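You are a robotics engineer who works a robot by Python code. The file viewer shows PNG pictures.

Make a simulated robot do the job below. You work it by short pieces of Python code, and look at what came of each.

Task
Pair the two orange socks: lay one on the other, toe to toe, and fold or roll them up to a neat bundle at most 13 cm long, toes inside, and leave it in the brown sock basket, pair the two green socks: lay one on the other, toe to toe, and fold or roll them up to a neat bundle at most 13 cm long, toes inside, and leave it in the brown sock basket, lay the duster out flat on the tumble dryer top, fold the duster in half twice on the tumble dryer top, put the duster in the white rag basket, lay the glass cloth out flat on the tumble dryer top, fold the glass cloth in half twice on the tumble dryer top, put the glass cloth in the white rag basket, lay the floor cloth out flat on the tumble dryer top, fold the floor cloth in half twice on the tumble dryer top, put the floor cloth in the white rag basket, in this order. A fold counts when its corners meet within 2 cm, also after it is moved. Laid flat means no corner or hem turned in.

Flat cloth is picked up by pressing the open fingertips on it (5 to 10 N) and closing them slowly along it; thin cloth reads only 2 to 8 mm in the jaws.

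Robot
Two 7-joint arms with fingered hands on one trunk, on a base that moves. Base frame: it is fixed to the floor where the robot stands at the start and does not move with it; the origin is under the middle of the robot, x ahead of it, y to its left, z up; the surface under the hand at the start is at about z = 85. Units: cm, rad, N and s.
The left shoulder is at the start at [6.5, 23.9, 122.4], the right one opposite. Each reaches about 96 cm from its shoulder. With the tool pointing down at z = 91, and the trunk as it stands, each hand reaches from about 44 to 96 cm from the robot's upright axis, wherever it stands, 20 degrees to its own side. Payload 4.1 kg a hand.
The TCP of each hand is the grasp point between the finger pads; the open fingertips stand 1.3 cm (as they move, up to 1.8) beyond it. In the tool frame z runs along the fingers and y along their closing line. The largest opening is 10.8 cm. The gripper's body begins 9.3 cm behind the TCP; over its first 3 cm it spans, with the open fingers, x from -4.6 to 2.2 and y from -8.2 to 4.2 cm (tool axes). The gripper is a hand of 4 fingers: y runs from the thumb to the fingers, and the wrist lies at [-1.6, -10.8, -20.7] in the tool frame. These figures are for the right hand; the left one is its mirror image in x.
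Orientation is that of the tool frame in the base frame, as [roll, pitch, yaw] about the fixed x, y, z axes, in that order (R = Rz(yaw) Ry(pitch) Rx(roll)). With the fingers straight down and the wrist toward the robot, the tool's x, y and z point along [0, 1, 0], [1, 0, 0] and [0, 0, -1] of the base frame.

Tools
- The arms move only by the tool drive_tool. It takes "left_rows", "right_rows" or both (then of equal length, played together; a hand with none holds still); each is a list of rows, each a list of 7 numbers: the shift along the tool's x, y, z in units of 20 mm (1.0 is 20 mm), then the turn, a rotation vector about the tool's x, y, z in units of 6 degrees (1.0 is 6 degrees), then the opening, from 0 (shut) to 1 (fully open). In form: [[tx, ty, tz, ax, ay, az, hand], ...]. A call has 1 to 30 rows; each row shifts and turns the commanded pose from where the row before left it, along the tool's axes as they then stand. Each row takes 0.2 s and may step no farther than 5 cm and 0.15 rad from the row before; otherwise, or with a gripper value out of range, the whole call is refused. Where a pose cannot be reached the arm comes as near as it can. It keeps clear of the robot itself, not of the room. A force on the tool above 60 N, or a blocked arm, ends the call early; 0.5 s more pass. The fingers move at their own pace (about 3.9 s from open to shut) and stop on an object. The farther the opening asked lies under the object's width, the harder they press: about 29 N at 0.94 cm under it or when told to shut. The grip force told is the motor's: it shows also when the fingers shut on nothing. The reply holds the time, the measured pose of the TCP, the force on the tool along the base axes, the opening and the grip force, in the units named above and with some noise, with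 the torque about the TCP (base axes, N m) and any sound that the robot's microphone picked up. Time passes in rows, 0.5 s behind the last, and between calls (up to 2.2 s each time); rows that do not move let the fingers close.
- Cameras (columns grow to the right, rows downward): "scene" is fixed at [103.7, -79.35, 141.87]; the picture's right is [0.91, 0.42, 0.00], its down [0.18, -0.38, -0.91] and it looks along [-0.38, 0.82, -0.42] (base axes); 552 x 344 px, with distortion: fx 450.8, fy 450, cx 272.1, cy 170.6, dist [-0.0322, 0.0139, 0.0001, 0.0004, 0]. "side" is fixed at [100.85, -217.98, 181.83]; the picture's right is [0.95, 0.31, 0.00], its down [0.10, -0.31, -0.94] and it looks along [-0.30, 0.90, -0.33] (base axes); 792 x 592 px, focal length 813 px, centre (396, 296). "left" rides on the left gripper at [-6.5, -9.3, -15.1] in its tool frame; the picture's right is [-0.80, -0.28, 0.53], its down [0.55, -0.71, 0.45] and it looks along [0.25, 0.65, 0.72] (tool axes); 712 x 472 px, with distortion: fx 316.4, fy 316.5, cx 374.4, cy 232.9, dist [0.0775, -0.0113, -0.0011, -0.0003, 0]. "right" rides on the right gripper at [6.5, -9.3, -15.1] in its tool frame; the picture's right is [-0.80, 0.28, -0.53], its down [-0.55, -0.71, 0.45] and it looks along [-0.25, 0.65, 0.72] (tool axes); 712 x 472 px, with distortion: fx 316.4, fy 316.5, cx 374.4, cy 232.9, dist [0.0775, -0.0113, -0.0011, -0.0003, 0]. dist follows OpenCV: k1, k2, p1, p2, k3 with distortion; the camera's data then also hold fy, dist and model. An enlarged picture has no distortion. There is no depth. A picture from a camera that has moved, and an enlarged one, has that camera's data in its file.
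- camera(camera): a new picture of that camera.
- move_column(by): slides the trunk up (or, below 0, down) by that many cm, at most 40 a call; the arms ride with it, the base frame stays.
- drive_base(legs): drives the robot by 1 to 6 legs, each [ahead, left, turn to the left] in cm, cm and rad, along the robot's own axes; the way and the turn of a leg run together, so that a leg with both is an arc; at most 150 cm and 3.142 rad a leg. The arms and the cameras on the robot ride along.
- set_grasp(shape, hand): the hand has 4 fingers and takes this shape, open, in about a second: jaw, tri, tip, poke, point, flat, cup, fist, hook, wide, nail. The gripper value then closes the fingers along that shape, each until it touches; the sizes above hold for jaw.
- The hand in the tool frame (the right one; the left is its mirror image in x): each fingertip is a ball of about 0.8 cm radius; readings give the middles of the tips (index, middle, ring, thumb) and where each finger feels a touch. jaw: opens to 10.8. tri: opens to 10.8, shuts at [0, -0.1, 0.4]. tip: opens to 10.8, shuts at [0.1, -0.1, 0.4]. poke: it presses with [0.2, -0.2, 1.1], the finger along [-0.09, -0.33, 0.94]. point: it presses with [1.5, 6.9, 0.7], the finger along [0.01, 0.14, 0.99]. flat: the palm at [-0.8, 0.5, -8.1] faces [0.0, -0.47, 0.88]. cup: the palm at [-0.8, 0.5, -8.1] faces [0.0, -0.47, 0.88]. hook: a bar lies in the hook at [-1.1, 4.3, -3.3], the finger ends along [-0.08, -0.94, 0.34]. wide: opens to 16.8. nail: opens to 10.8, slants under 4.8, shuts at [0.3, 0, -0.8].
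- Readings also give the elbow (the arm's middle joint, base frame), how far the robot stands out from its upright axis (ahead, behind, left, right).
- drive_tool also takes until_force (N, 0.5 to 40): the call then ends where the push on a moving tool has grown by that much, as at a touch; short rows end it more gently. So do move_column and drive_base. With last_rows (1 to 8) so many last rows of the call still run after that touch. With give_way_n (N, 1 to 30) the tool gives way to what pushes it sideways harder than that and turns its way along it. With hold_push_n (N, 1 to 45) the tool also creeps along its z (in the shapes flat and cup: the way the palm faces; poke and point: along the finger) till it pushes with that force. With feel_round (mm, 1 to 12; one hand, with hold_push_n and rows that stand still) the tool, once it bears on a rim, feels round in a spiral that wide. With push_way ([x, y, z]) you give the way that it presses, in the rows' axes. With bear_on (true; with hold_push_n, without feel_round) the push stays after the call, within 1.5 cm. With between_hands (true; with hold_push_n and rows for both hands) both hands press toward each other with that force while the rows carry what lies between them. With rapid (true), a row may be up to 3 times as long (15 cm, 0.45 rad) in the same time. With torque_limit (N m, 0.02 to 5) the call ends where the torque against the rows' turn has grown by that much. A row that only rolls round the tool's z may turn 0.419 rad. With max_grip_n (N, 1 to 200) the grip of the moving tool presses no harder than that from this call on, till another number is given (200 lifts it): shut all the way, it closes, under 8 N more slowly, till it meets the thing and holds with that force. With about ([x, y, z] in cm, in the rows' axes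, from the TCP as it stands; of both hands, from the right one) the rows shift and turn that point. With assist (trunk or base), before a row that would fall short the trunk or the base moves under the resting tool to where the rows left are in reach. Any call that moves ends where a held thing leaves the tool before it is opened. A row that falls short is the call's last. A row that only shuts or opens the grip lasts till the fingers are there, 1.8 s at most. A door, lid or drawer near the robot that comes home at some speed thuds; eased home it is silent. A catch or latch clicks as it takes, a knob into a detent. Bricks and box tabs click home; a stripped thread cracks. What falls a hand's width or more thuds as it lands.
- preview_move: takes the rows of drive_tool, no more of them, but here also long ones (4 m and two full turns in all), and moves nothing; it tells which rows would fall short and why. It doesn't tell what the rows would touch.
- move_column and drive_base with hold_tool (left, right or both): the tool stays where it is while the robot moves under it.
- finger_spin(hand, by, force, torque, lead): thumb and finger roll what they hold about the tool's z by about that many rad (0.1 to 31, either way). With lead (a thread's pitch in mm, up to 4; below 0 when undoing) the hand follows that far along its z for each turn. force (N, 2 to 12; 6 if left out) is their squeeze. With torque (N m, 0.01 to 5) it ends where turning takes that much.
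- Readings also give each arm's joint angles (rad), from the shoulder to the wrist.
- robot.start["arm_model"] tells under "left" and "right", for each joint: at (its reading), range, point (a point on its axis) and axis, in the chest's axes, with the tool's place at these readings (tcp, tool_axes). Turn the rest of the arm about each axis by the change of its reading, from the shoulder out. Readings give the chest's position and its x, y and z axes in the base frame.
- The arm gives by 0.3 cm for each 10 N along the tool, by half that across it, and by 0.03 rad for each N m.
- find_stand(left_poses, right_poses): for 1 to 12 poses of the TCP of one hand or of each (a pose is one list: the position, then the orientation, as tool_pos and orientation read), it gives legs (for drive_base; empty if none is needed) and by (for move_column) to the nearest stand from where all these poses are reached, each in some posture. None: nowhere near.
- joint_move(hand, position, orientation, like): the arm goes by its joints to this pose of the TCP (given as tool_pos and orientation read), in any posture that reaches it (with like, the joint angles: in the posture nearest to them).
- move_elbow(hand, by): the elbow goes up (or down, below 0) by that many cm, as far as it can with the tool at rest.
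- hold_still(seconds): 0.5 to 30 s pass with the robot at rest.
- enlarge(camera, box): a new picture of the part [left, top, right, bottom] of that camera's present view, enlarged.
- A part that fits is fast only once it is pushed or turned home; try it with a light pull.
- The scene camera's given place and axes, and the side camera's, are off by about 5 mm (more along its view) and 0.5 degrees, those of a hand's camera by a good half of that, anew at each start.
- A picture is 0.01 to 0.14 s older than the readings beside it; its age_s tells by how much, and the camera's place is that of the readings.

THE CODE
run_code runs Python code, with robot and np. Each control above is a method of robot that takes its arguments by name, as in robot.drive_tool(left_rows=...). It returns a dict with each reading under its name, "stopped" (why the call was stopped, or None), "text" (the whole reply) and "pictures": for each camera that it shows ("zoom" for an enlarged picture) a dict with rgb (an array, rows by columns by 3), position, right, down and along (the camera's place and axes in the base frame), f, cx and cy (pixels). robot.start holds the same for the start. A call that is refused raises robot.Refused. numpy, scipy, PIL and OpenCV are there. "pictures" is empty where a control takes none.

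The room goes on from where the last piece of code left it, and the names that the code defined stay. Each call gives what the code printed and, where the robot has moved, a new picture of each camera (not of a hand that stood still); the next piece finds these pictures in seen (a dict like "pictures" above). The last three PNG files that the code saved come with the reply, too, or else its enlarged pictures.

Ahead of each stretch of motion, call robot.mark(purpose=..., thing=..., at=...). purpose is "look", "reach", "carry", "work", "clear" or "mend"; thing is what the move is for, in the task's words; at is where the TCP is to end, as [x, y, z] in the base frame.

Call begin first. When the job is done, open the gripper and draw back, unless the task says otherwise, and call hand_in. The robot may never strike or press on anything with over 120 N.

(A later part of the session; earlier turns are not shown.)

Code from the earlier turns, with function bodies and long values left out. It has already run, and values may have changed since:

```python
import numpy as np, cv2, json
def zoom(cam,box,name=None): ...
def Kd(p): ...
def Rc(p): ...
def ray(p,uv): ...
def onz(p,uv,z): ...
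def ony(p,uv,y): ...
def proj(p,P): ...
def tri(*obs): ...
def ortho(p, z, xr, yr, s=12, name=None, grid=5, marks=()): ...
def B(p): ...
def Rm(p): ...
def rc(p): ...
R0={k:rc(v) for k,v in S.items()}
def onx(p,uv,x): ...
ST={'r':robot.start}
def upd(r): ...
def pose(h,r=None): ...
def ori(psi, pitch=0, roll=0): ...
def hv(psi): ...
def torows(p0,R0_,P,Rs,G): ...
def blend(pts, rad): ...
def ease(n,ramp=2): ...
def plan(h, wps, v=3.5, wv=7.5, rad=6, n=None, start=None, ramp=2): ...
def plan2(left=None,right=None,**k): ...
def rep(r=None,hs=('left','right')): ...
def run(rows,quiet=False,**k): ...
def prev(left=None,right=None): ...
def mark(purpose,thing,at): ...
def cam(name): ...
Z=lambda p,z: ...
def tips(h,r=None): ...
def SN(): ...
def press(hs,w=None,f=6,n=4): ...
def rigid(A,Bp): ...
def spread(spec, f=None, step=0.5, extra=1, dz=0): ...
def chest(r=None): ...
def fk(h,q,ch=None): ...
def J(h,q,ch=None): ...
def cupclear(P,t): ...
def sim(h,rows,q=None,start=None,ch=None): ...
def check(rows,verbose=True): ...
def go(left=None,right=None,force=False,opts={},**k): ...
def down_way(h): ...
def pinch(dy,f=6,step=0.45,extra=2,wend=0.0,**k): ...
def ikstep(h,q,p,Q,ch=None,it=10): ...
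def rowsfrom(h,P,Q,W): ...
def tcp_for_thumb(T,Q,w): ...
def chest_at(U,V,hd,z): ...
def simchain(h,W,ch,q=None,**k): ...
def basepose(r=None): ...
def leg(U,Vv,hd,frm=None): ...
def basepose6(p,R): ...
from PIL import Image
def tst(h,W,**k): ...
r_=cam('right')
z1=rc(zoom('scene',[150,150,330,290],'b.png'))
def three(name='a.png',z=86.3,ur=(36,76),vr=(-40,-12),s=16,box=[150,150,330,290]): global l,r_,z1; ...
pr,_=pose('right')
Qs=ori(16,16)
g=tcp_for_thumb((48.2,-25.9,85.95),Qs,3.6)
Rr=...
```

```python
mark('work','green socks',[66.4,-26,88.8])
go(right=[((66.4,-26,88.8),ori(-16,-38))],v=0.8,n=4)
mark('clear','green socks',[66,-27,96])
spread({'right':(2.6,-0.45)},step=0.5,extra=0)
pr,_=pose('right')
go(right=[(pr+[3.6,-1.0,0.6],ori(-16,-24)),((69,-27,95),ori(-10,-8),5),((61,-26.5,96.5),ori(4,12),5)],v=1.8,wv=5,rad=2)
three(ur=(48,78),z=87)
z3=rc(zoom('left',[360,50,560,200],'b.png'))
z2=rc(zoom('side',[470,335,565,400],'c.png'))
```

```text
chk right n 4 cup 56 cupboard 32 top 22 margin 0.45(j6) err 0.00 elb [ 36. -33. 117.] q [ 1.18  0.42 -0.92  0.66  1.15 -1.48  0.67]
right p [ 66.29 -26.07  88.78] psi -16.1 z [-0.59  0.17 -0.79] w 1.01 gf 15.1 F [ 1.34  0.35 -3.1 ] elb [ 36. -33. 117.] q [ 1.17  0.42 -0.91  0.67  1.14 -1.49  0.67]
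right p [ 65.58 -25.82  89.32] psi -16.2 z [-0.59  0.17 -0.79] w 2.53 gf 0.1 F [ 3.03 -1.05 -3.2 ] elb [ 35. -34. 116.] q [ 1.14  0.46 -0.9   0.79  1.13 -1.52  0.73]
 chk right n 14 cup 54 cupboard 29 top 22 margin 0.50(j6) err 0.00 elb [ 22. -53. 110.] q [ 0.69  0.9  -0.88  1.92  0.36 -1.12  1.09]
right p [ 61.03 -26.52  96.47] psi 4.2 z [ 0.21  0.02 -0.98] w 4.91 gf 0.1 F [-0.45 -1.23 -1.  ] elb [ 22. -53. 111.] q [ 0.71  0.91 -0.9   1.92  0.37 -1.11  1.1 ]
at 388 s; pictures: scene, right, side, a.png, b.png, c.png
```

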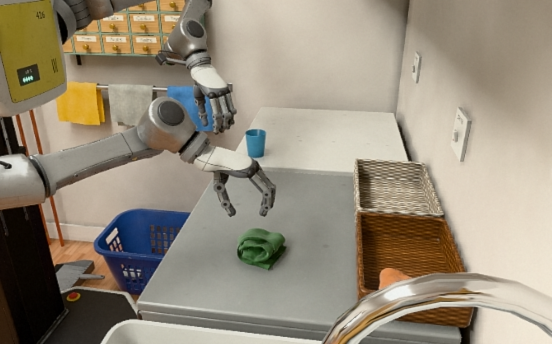

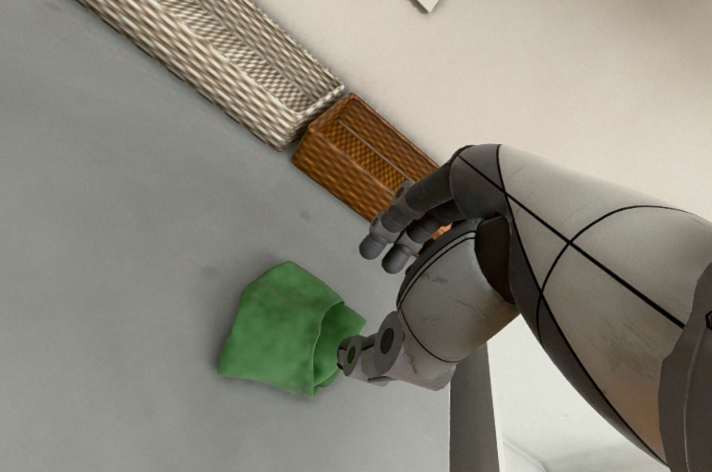

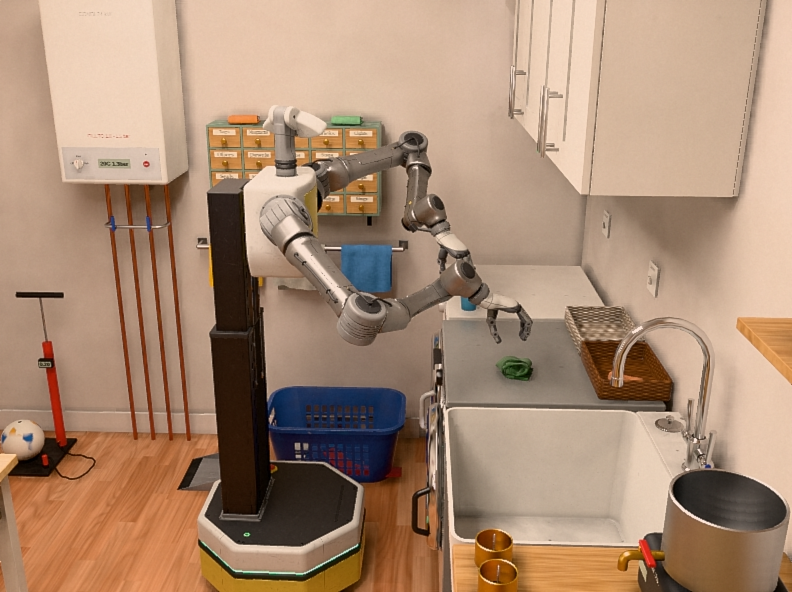

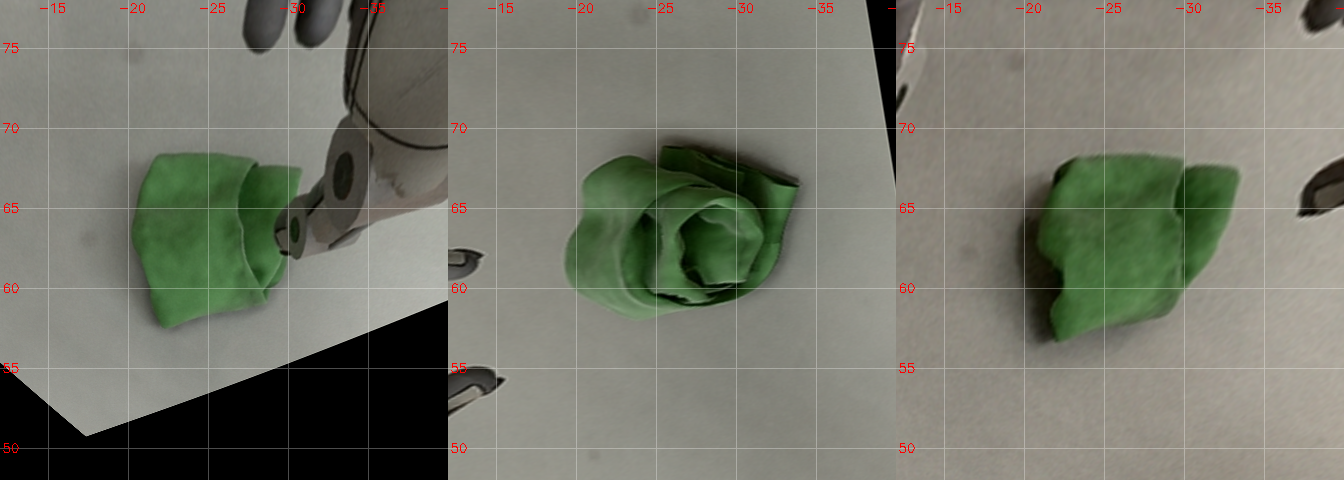

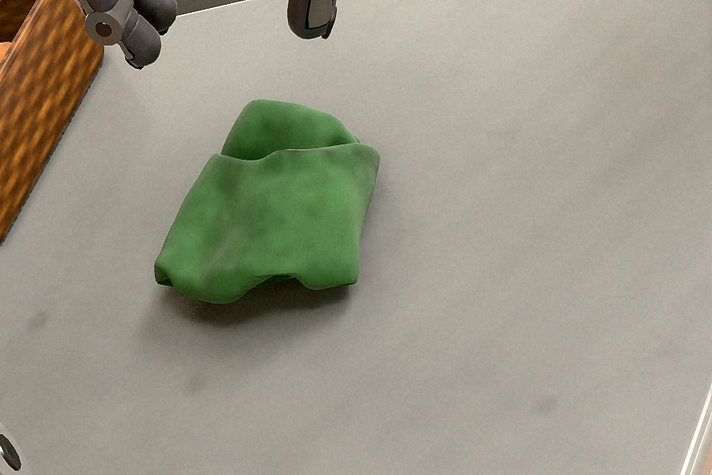

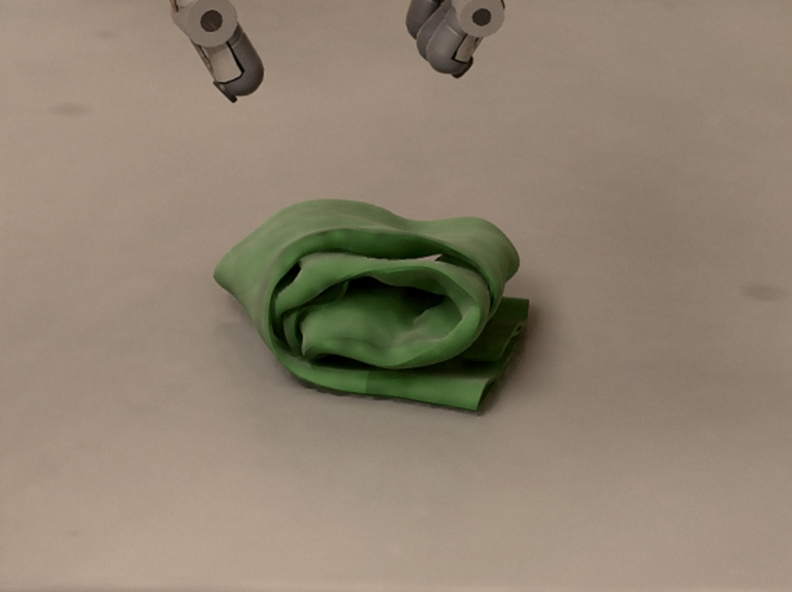

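```python
from scipy.spatial import ConvexHull
from scipy.spatial.distance import pdist,squareform
def gmask(p,col='green'):
    a=p['rgb'].astype(float)
    if col=='green': return (a[...,1]>1.12*a[...,0])&(a[...,1]>1.15*a[...,2])
def hull(pics,box,col='green',st=0.2,masks=None):
    G=np.stack(np.meshgrid(*[np.arange(a,b,st) for a,b in box],indexing='ij'),-1).reshape(-1,3)
    ok=np.ones(len(G),bool)
    for i,p in enumerate(pics):
        m=(masks[i] if masks else gmask(p,col)).astype(np.uint8)
        cs,_=cv2.findContours(cv2.morphologyEx(m,cv2.MORPH_CLOSE,np.ones((5,5))),cv2.RETR_EXTERNAL,cv2.CHAIN_APPROX_NONE)
        m=np.zeros_like(m); cv2.drawContours(m,[max(cs,key=cv2.contourArea)],-1,1,-1)
        uv=np.round(proj(p,G)).astype(int); ins=(uv[:,0]>=0)&(uv[:,0]<m.shape[1])&(uv[:,1]>=0)&(uv[:,1]<m.shape[0])
        v=np.zeros(len(G),bool); v[ins]=m[uv[ins,1],uv[ins,0]]>0; ok&=v
    X=G[ok]; H=X[ConvexHull(X).vertices]; D=squareform(pdist(H)); i,j=np.unravel_index(D.argmax(),D.shape)
    print('box',X.min(0),X.max(0),'diam %.1f'%D.max(),H[i],H[j])
    u,s,vt=np.linalg.svd(X-X.mean(0),full_matrices=False); print('pca',np.ptp(X@vt.T,axis=0),vt[0]); return X
z4=rc(zoom('right',[190,240,400,420],'a.png'))
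print('A',tri((z3,(357,283)),(z2,(214,277)),(r_,(219,372))))
print('B',tri((z3,(252,101)),(z2,(483,315)),(r_,(365,320))))
print('cuff',tri((z2,(478,410)),(z1,tuple(proj(z1,[66.4,-33.7,87])[0]))))
X=hull([z3,z2,z1],[(54,72),(-35,-18),(85.1,93)])
```

```text
A (array([ 57.25, -22.29,  86.73]), [0.48, 0.11, 0.4])
B (array([ 65.27, -30.25,  89.22]), [0.69, 0.23, 0.58])
cuff (array([ 65.72, -31.67,  85.94]), [0.54, 0.54])
box [ 58.  -32.8  85.1] [ 67.8 -20.4  91.9] diam 12.9 [ 61.6 -20.4  87.7] [ 65.2 -32.8  87.1]
pca [12.18  9.82  6.77] [ 0.03  0.99 -0.13]
at 388 s; pictures: a.png
```

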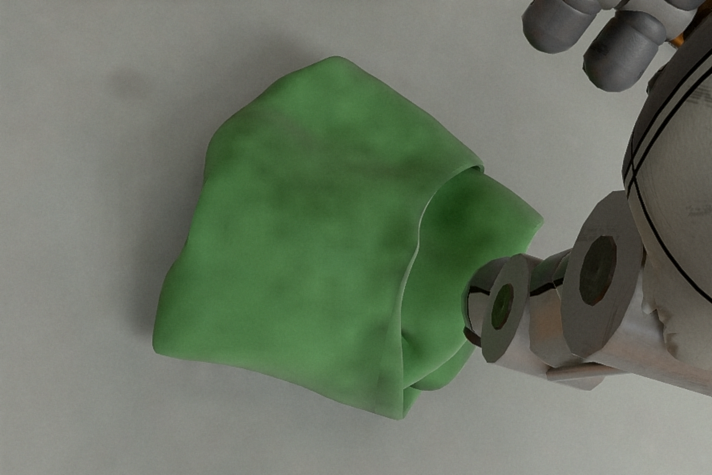

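```python
Qs=ori(8,22); g=tcp_for_thumb((56.8,-25.3,85.95),Qs,4.6); print(g)
mark('reach','green socks',g)
go(right=[(g+[-.8,0,4],Qs,4.6),(g,)],v=2.0,rad=3)
mark('work','green socks',g)
pinch({'right':0.42},f=3,max_grip_n=15,push_way=down_way('right'))
z3=rc(zoom('left',[360,50,560,200],'b.png'))
z2=rc(zoom('side',[470,335,565,400],'c.png'))
```

```text
[ 59.56 -24.73  87.41]
 chk right n 7 cup 52 cupboard 38 top 15 margin 0.59(j4) err 0.00 elb [ 16. -51. 103.] q [ 0.48  0.79 -0.91  1.78 -0.08 -0.83  1.2 ]
right p [ 59.56 -24.74  87.48] psi 7.8 z [ 0.38  0.05 -0.93] w 4.65 gf 0.1 F [-1.55 -0.71  0.9 ] elb [ 16. -51. 103.] q [ 0.48  0.79 -0.91  1.78 -0.09 -0.84  1.21]
  > right_touch: [-, -, -, [0.11, -3.4, 1.28]]
right p [ 61.46 -24.43  86.83] psi 7.8 z [ 0.38  0.05 -0.92] w 1.62 gf 15.0 F [-1.73 -2.11  4.2 ] elb [ 17. -50. 103.] q [ 0.51  0.75 -0.92  1.71 -0.08 -0.8   1.19]
at 393 s; pictures: scene, right, side, b.png, c.png
```

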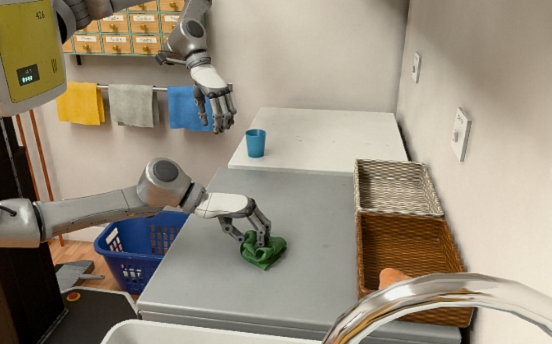

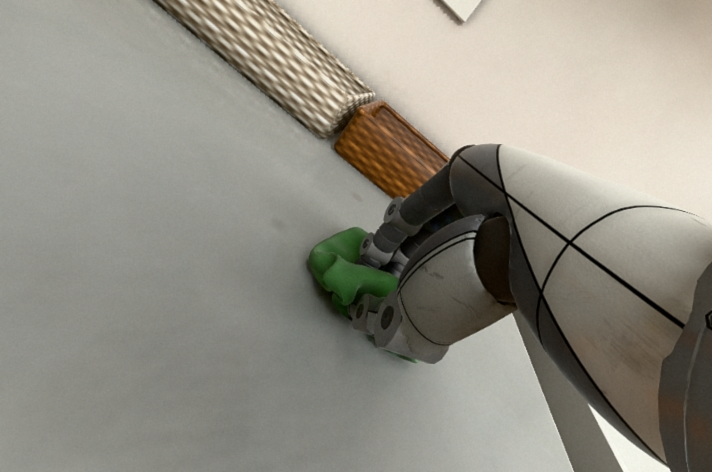

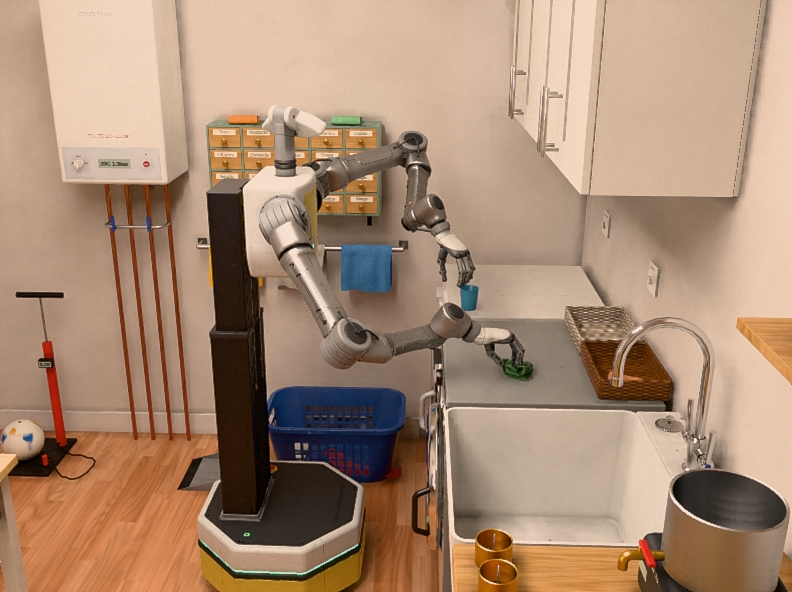

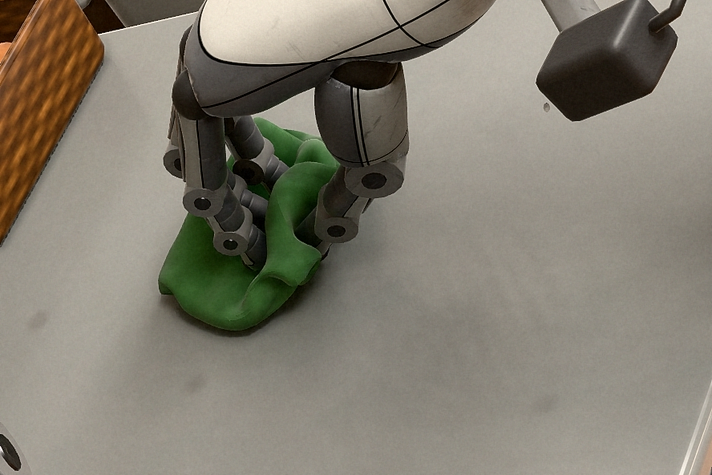

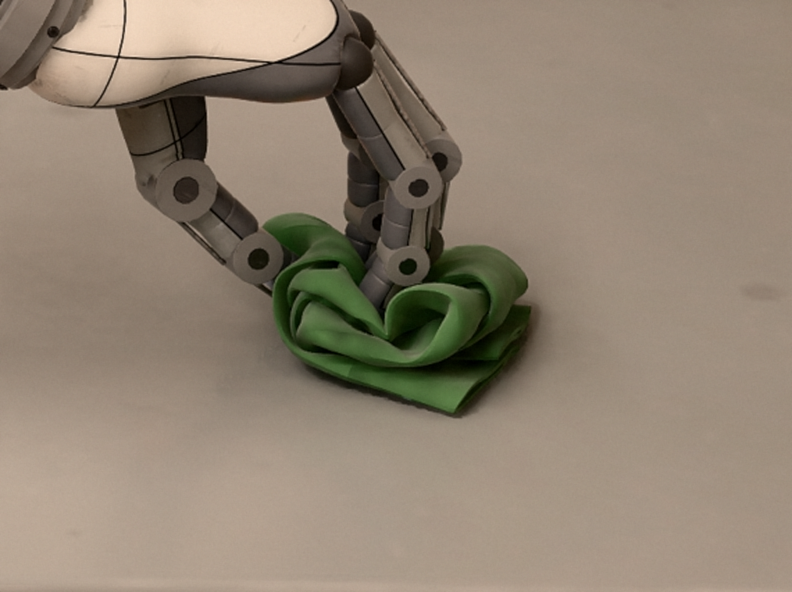

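```python
mark('carry','green socks',[90.3,-21.7,88.7])
go(right=[((62.5,-24,94),ori(8,26)),((73,-22.5,102),ori(5,32))],v=2.2,rad=4)
z2=rc(zoom('side',[490,290,590,380],'c.png'))
if ST['r']['right_width']>0.3 and not ST['r']['stopped']:
    r=upd(robot.drive_base(legs=[leg(5.0,-3,0)])); rep(); print(basepose())
    z2=rc(zoom('side',[540,290,660,390],'b.png'))
```

```text
chk right n 12 cup 51 cupboard 34 top 15 margin 0.72(j4) err 0.00 elb [ 26. -46. 109.] q [ 0.79  0.7  -0.86  1.57  0.01 -0.83  1.16]
right p [ 73.09 -22.56 101.7 ] psi 5.1 z [ 0.52  0.05 -0.85] w 0.84 gf 15.3 F [ 0.98 -1.31 -3.1 ] elb [ 26. -46. 109.] q [ 0.79  0.7  -0.86  1.57  0.03 -0.83  1.16]
left p [ 59.61   2.85 103.03] psi -39.2 z [ 0.  0. -1.] w 4.55 gf 0.1 F [-1.24  0.76  0.4 ] elb [ 45.  42. 137.] q [ 1.63  1.   -1.87  2.3   0.65 -0.78  1.4 ]
right p [ 87.34 -21.72 101.69] psi 5.6 z [ 0.52  0.06 -0.85] w 0.71 gf 15.2 F [ 0.54 -2.54 -1.1 ] elb [ 40. -46. 109.] q [ 0.79  0.7  -0.86  1.57  0.02 -0.83  1.16]
(np.float64(4.09996785243447), np.float64(-2.681336161133825), np.float64(0.27093092512380507))
at 399 s; pictures: scene, right, left, side, c.png, b.png
```

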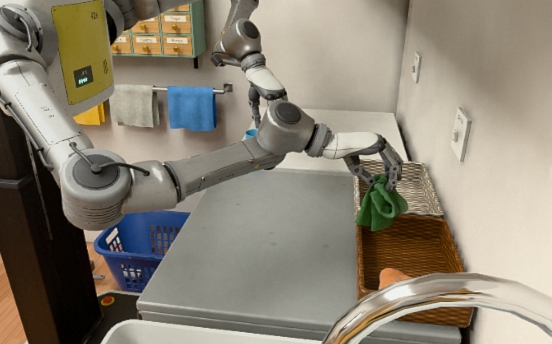

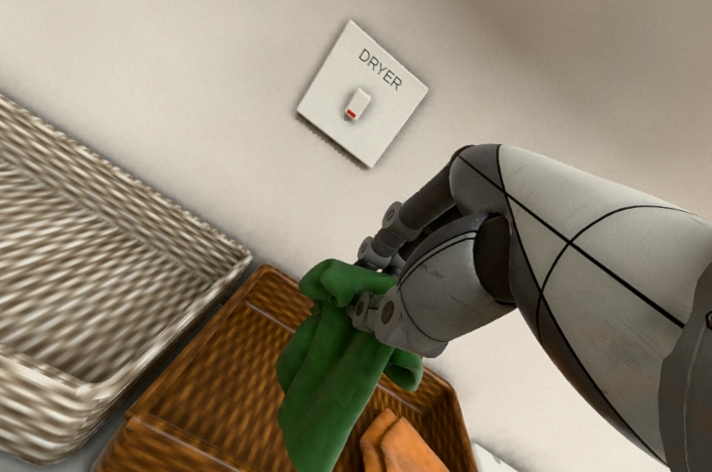

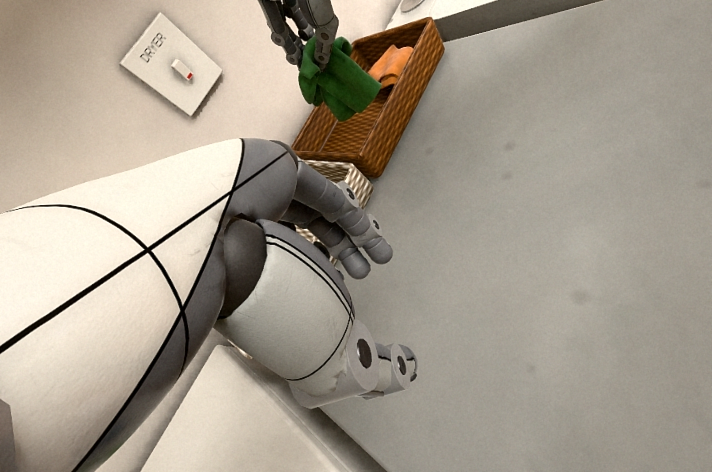

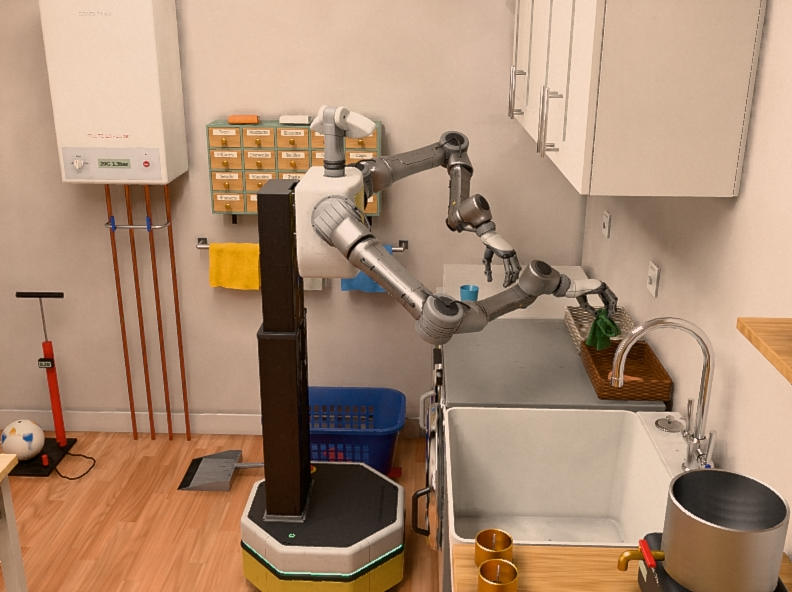

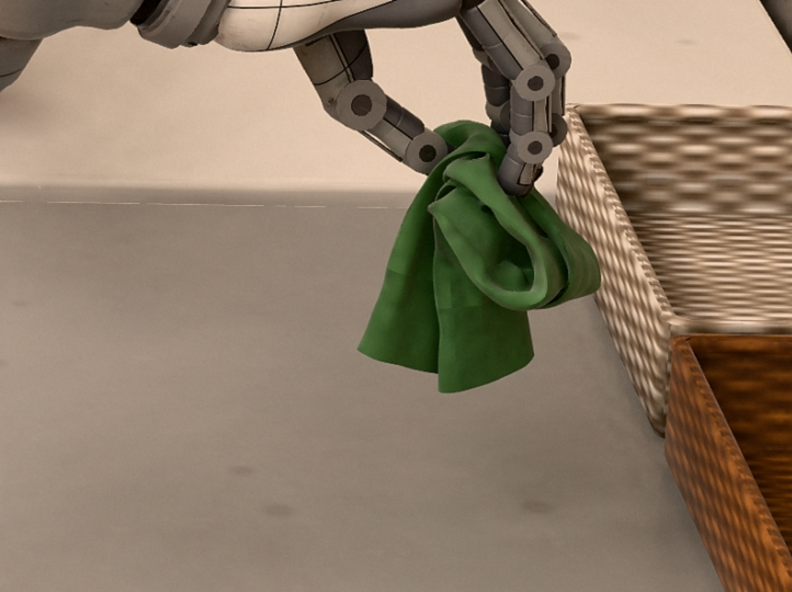

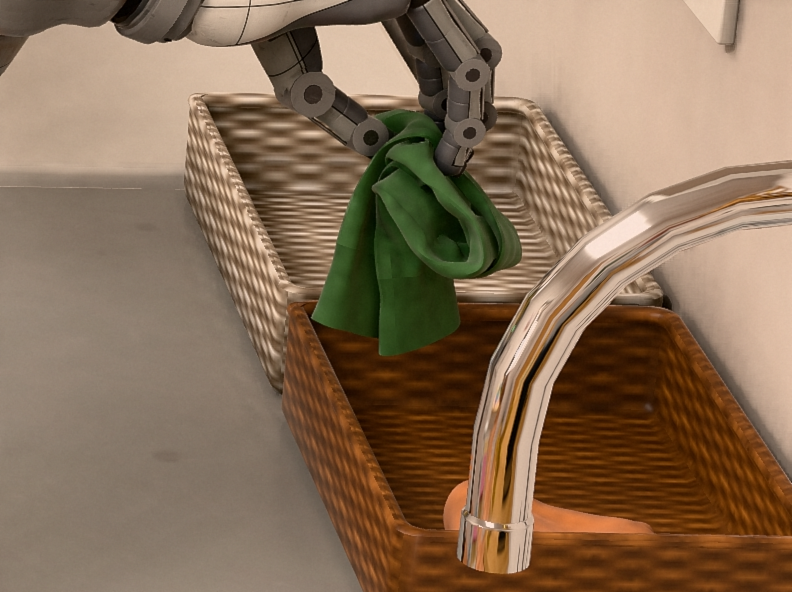

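```python
go(right=[((96.5,-21.7,101),ori(2,44)),((97.2,-21.7,95.0),ori(0,46))],v=2.4,rad=4)
z2=rc(zoom('side',[570,300,690,400],'b.png'))
z1=rc(zoom('scene',[350,170,490,310],'a.png'))
```

```text
chk right n 8 cup 51 cupboard 32 top 16 margin 0.70(j2) err 0.00 elb [ 43. -33. 103.] q [ 0.78  0.3  -0.49  0.77 -1.07 -0.31  1.74]
right p [ 97.35 -21.68  94.84] psi 0.1 z [ 0.72  0.   -0.7 ] w 0.7 gf 15.2 F [ 0.17 -0.15 -1.5 ] elb [ 42. -32. 104.] q [ 0.79  0.3  -0.48  0.76 -1.1  -0.29  1.77]
at 402 s; pictures: scene, right, side, b.png, a.png
```

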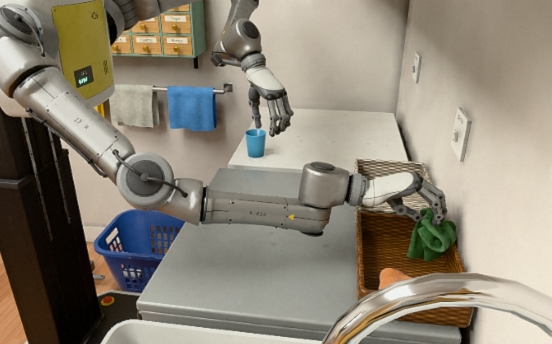

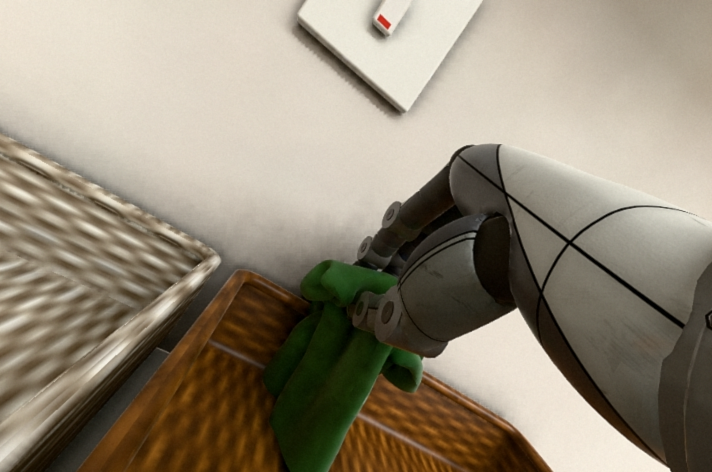

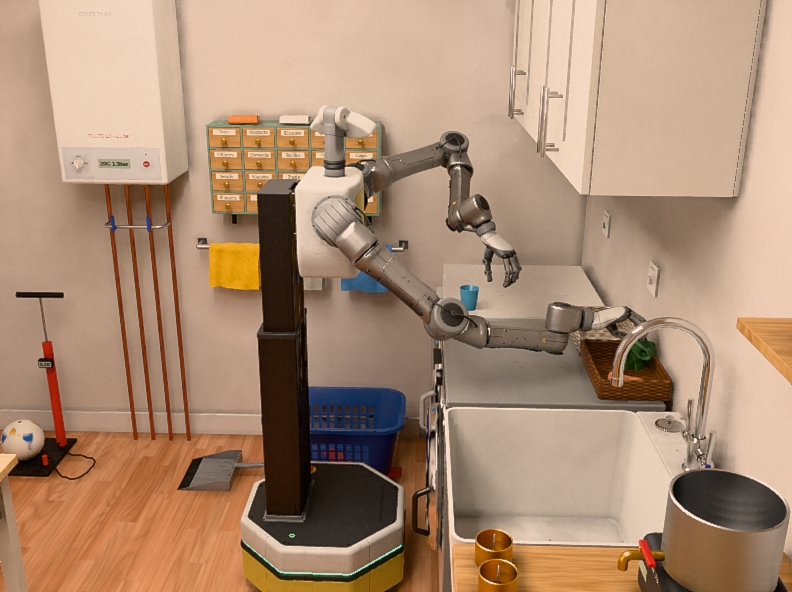

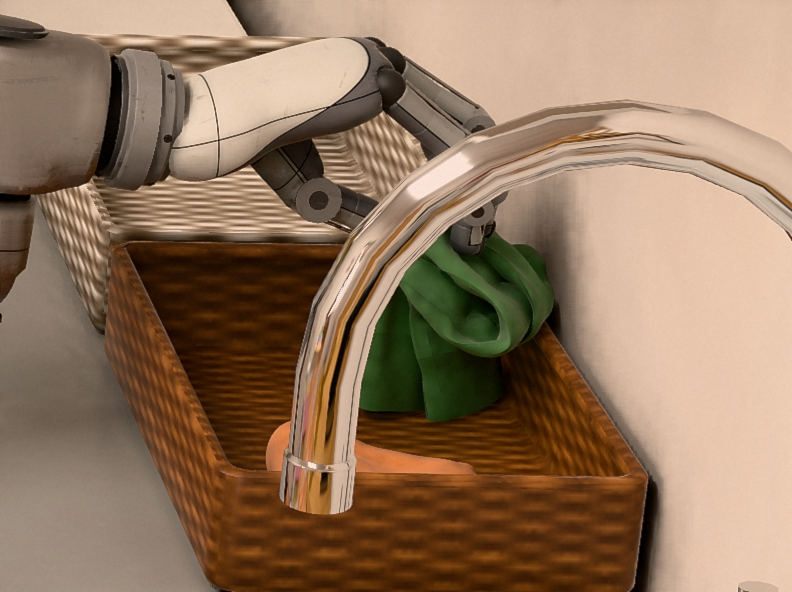

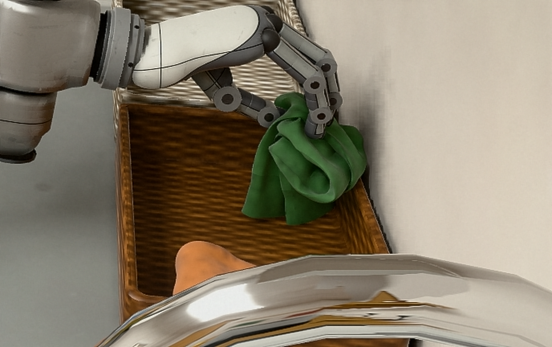

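```python
go(right=[((95.3,-21.7,93.6),ori(0,38)),((92.6,-21.7,91.3),ori(0,27)),((89.9,-21.7,88.7),ori(0,16))],v=1.2,wv=4,rad=2,opts=dict(until_force=7))
z2=rc(zoom('side',[570,300,690,400],'b.png'))
z1=rc(zoom('scene',[350,180,470,300],'a.png'))
z3=rc(zoom('left',[280,10,460,180],'c.png'))
```

```text
chk right n 11 cup 51 cupboard 40 top 16 margin 0.70(j2) err 0.00 elb [ 43. -38. 106.] q [ 0.82  0.48 -0.83  1.17  0.18 -0.83  0.97]
right p [ 89.79 -21.67  88.82] psi -0.2 z [ 0.28 -0.01 -0.96] w 0.62 gf 14.9 F [ 1.46 -0.72 -1.4 ] elb [ 42. -38. 105.] q [ 0.81  0.47 -0.8   1.18  0.16 -0.85  0.96]
at 407 s; pictures: scene, right, side, b.png, a.png, c.png
```

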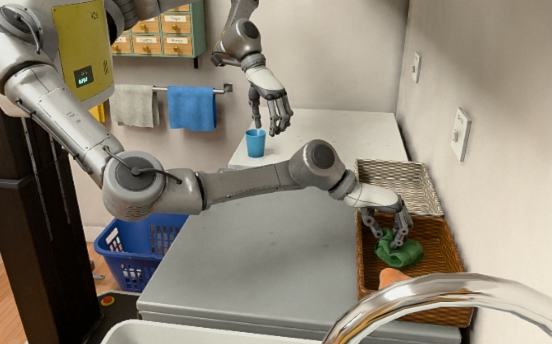

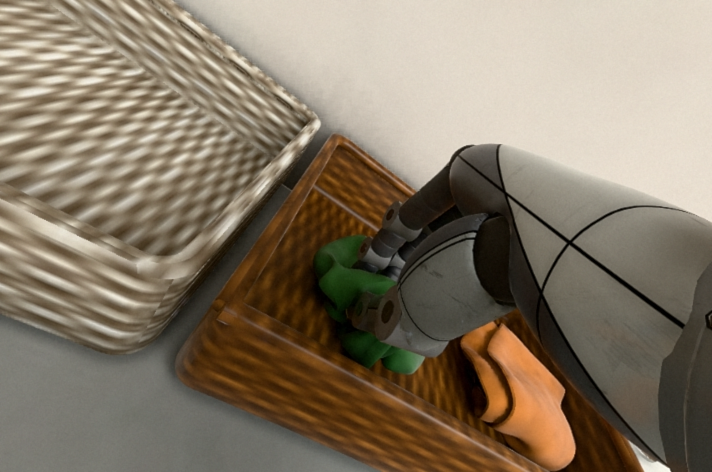

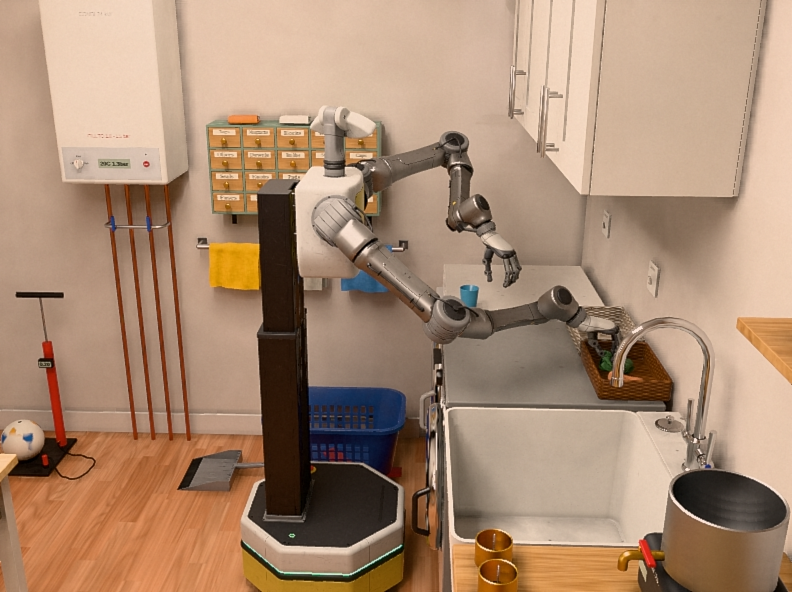

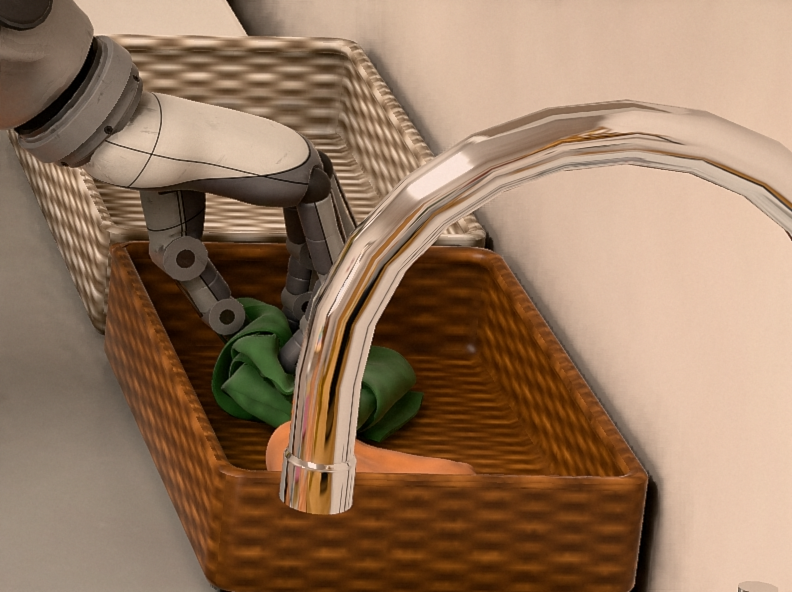

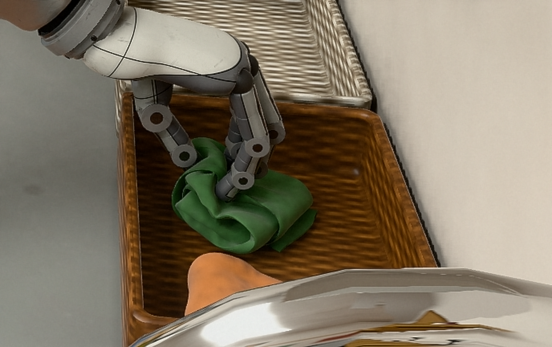

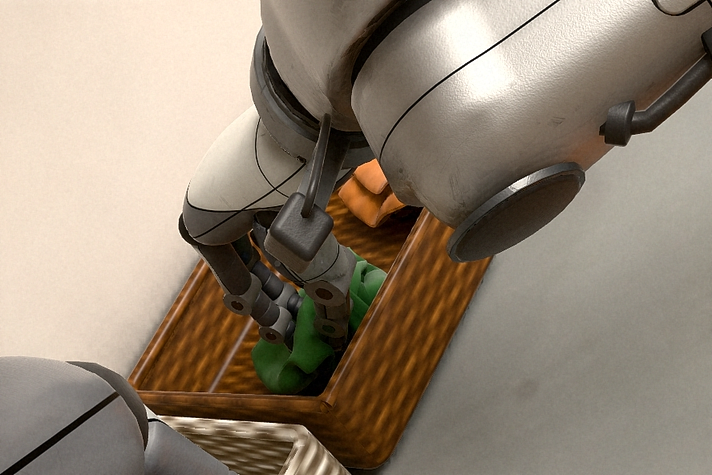

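```python
mark('clear','green socks',[84,-30,103])
go(right=[((89.4,-21.7,88.5),ori(0,9),4.6)],n=9,opts=dict(until_force=7))
go(right=[((89.0,-21.7,95),ori(0,8),5.0),((85,-31,103),ori(8,0))],v=2.2,rad=3)
z2=rc(zoom('side',[580,330,680,405]))
z1=rc(zoom('scene',[360,215,460,300]))
z3=rc(zoom('left',[290,20,440,170]))
r_=cam('right')
Image.fromarray(np.vstack([np.array(Image.fromarray(z['rgb']).resize((700,int(700*z['rgb'].shape[0]/z['rgb'].shape[1])))) for z in (z1,z3)])).save('a.png')
Image.fromarray(ortho(r_,88,(80,104),(-44,-12),22)).save('b.png')
```

```text
chk right n 9 cup 52 cupboard 38 top 18 margin 0.87(j2) err 0.00 elb [ 44. -37. 107.] q [ 0.86  0.47 -0.82  1.15  0.35 -0.92  0.87]
right p [ 89.4  -21.69  88.53] psi 0.1 z [ 0.16  0.01 -0.99] w 4.63 gf 0.1 F [ 1.27  0.47 -0.6 ] elb [ 44. -37. 107.] q [ 0.86  0.47 -0.81  1.15  0.35 -0.93  0.86]
 chk right n 11 cup 53 cupboard 22 top 19 margin 0.76(j6) err 0.00 elb [ 44. -47. 115.] q [ 0.94  0.78 -0.68  1.47  0.83 -1.25  0.55]
right p [ 84.99 -31.07 103.07] psi 7.9 z [ 0. -0. -1.] w 4.93 gf 0.1 F [ 1.52 -1.25 -4.  ] elb [ 43. -47. 115.] q [ 0.94  0.78 -0.67  1.47  0.82 -1.25  0.55]
at 413 s; pictures: scene, right, side, a.png, b.png
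```

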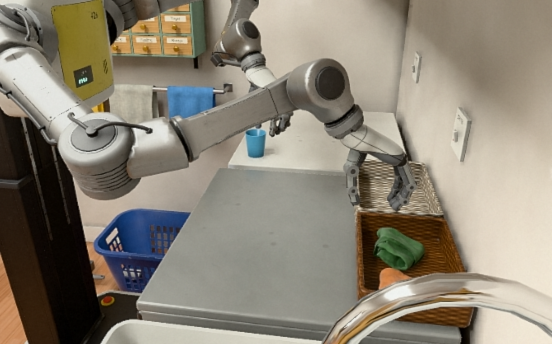

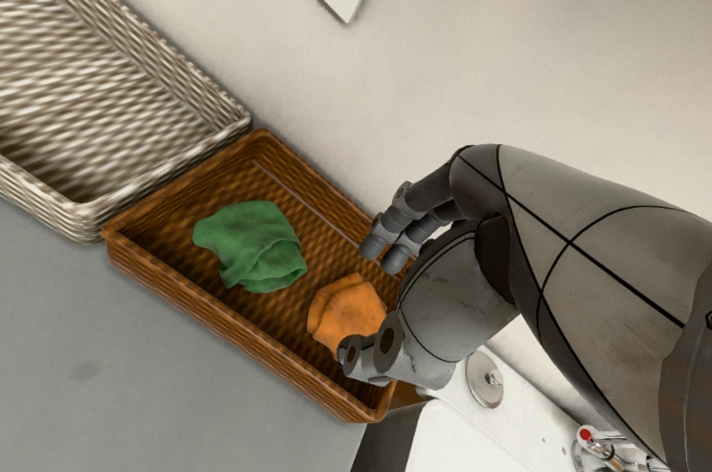

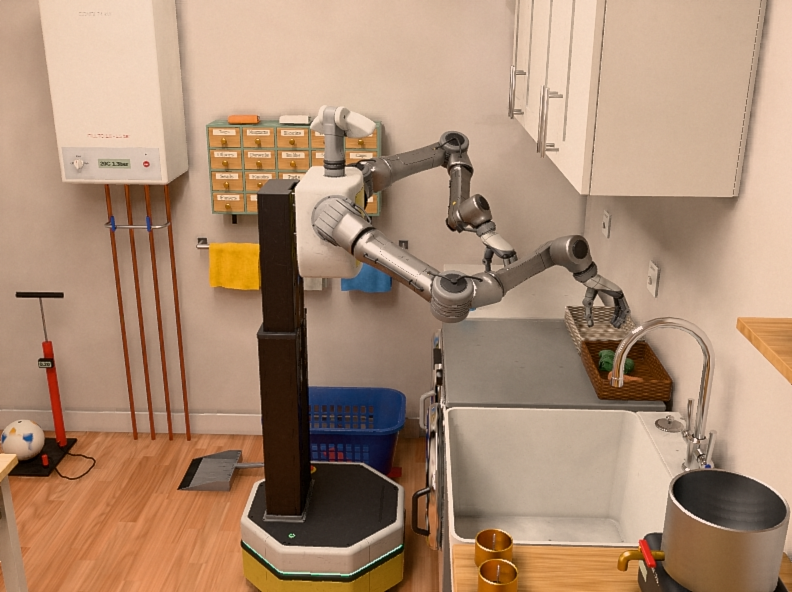

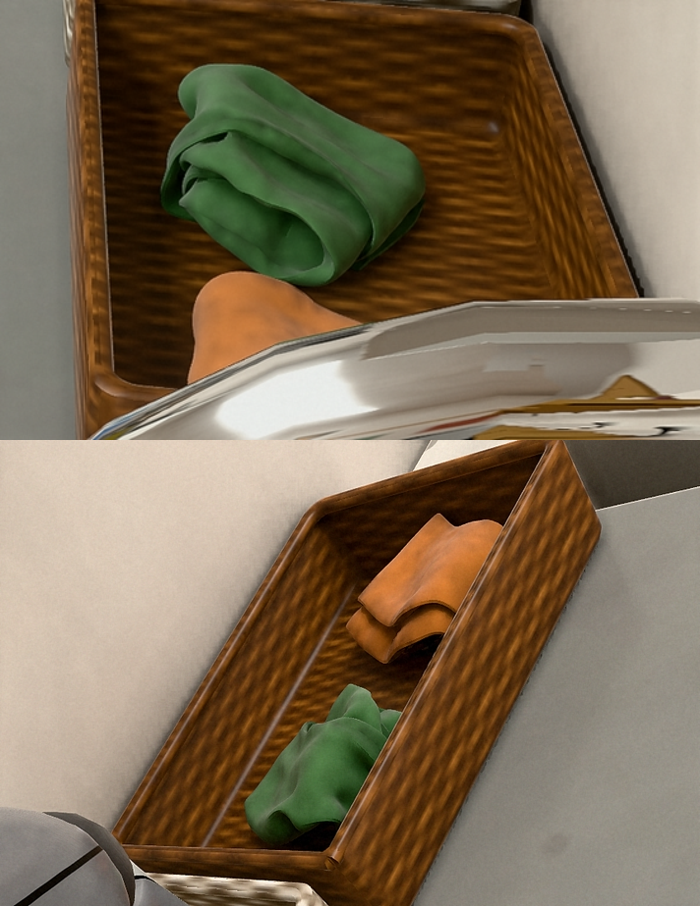

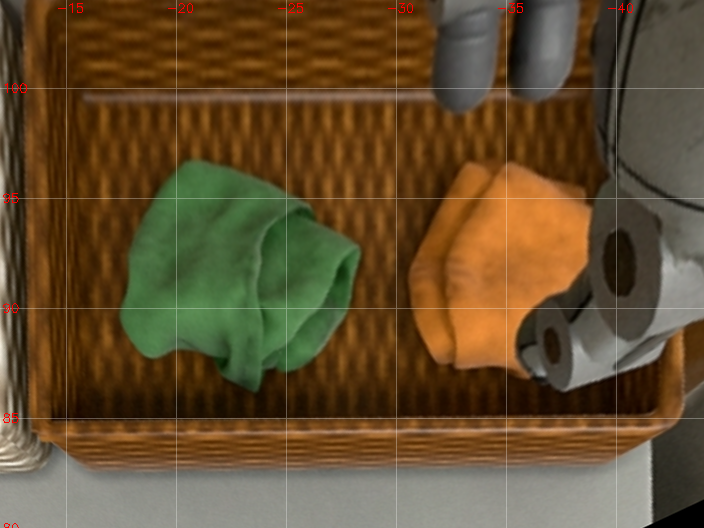

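```python
za=rc(zoom('side',[190,230,290,305],'a.png'))
zb=rc(zoom('scene',[95,70,245,145],'b.png'))
ims=[Image.fromarray(R0[k]['rgb']) for k in R0]; print(list(R0))
im=Image.fromarray(R0['scene']['rgb']).crop((30,60,250,150)).resize((1100,450),Image.LANCZOS); im.save('c.png')
```

```text
['scene', 'right', 'left', 'side']
at 413 s; pictures: a.png, b.png, c.png
```

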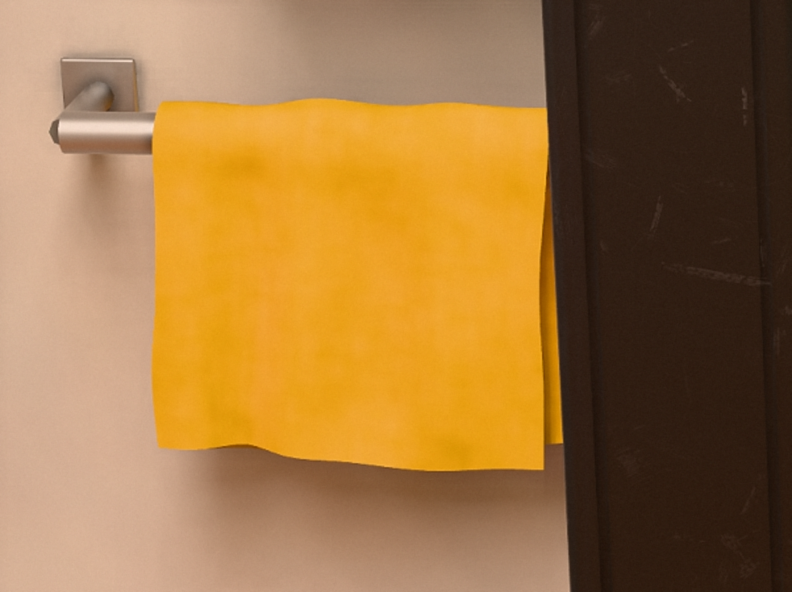

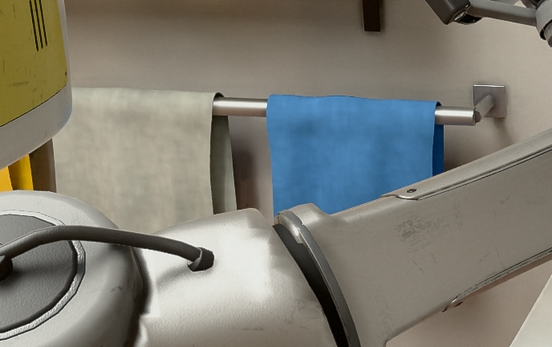

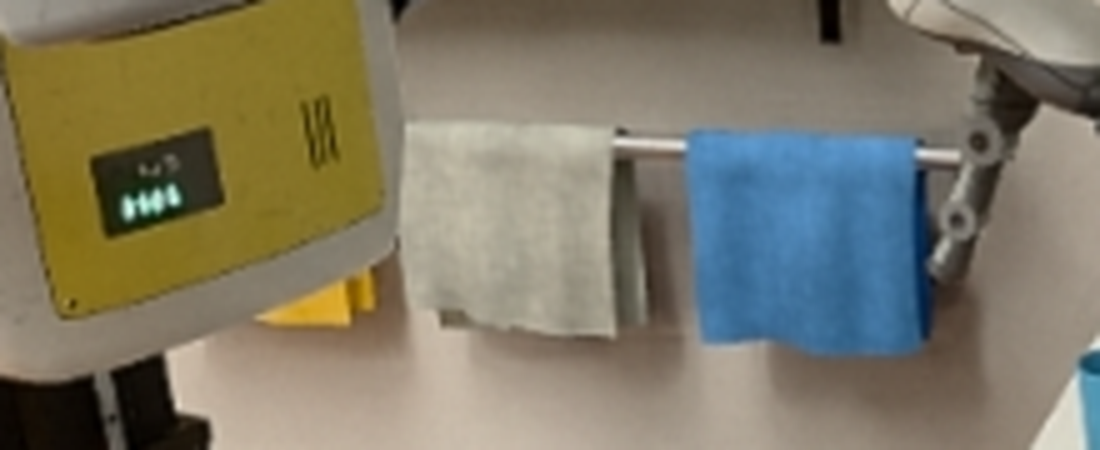

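```python
l=cam('left'); r_=cam('right'); s=cam('scene'); sd=cam('side')
def handcam(h,p,Q):
    base=l if h=='left' else r_
    p0,Q0=pose(h); d=dict(base); T=Q@Q0.T
    d['position']=np.array(p,float)+T@(np.array(base['position'])-p0)
    for k in ('right','down','along'): d[k]=T@np.array(base[k])
    return d
c1=handcam('left',(37.97,-24.01,97),ori(-125,-15,0)); c2=handcam('left',(43.09,-24.99,88.95),ori(-150.2,-15,0))
print([onz(c1,u,0).round(0) for u in [(378,37),(477,40),(575,160)]],[onz(c2,u,0).round(0) for u in [(280,108),(365,80),(115,88),(475,160)]])
Image.fromarray(ortho(sd,0,(-150,60),(-40,110),4,grid=10)).save('a.png')
# wall-plane views
def wallview(p,V,ur,zr,s=6):
    X,Zz=np.meshgrid(ur[0]+(np.arange(int((ur[1]-ur[0])*s))+.5)/s,zr[1]-(np.arange(int((zr[1]-zr[0])*s))+.5)/s)
    uv=proj(p,np.stack([X.ravel(),np.full(X.size,V),Zz.ravel()],1)).astype(np.float32)
    im=cv2.remap(np.ascontiguousarray(p['rgb']),uv[:,0].reshape(X.shape),uv[:,1].reshape(X.shape),cv2.INTER_CUBIC); ov=im.copy()
    g=10 if s<10 else 5
    for u in np.arange(np.ceil(ur[0]/g)*g,ur[1],g): c=int((u-ur[0])*s); cv2.line(ov,(c,0),(c,im.shape[0]),(255,255,255),1)
    for z in np.arange(np.ceil(zr[0]/g)*g,zr[1],g): c=int((zr[1]-z)*s); cv2.line(ov,(0,c),(im.shape[1],c),(255,255,255),1)
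    im=cv2.addWeighted(ov,.3,im,.7,0)
    for u in np.arange(np.ceil(ur[0]/g)*g,ur[1],g): cv2.putText(im,'%d'%u,(int((u-ur[0])*s)-10,12),0,.42,(255,0,0),1)
    for z in np.arange(np.ceil(zr[0]/g)*g,zr[1],g): cv2.putText(im,'%d'%z,(2,int((zr[1]-z)*s)+4),0,.42,(255,0,0),1)
    return im
Image.fromarray(np.vstack([wallview(sd,81,(-70,50),(60,150)),wallview(R0['scene'],81,(-70,50),(60,130))])).save('b.png')
print(ST['r']['stands out']); print([k for k in ST['r'].keys()])
```

```text
[array([ -60., -127.,    0.]), array([-60., -77.,   0.]), array([-18., -26.,   0.])] [array([ -59., -128.,    0.]), array([-59., -78.,   0.]), array([-122., -298.,    0.]), array([-11., -32.,   0.])]
[87.0, 29.0, 52.0, 53.0]
['stopped', 'text', 'time', 'left_tool_pos', 'left_orientation', 'left_contact_force', 'left_moment', 'left_width', 'left_grasp_force', 'left_shape', 'left_fingertips', 'left_joint angles', 'left_elbow', 'right_tool_pos', 'right_orientation', 'right_contact_force', 'right_moment', 'right_width', 'right_grasp_force', 'right_shape', 'right_fingertips', 'right_joint angles', 'right_elbow', "right joints allow a turn about the tool's z of", 'trunk travel left (down, up)', 'robot x, y, heading', 'stands out', 'chest position', 'chest axes', 'pictures']
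at 413 s; pictures: a.png, b.png
```

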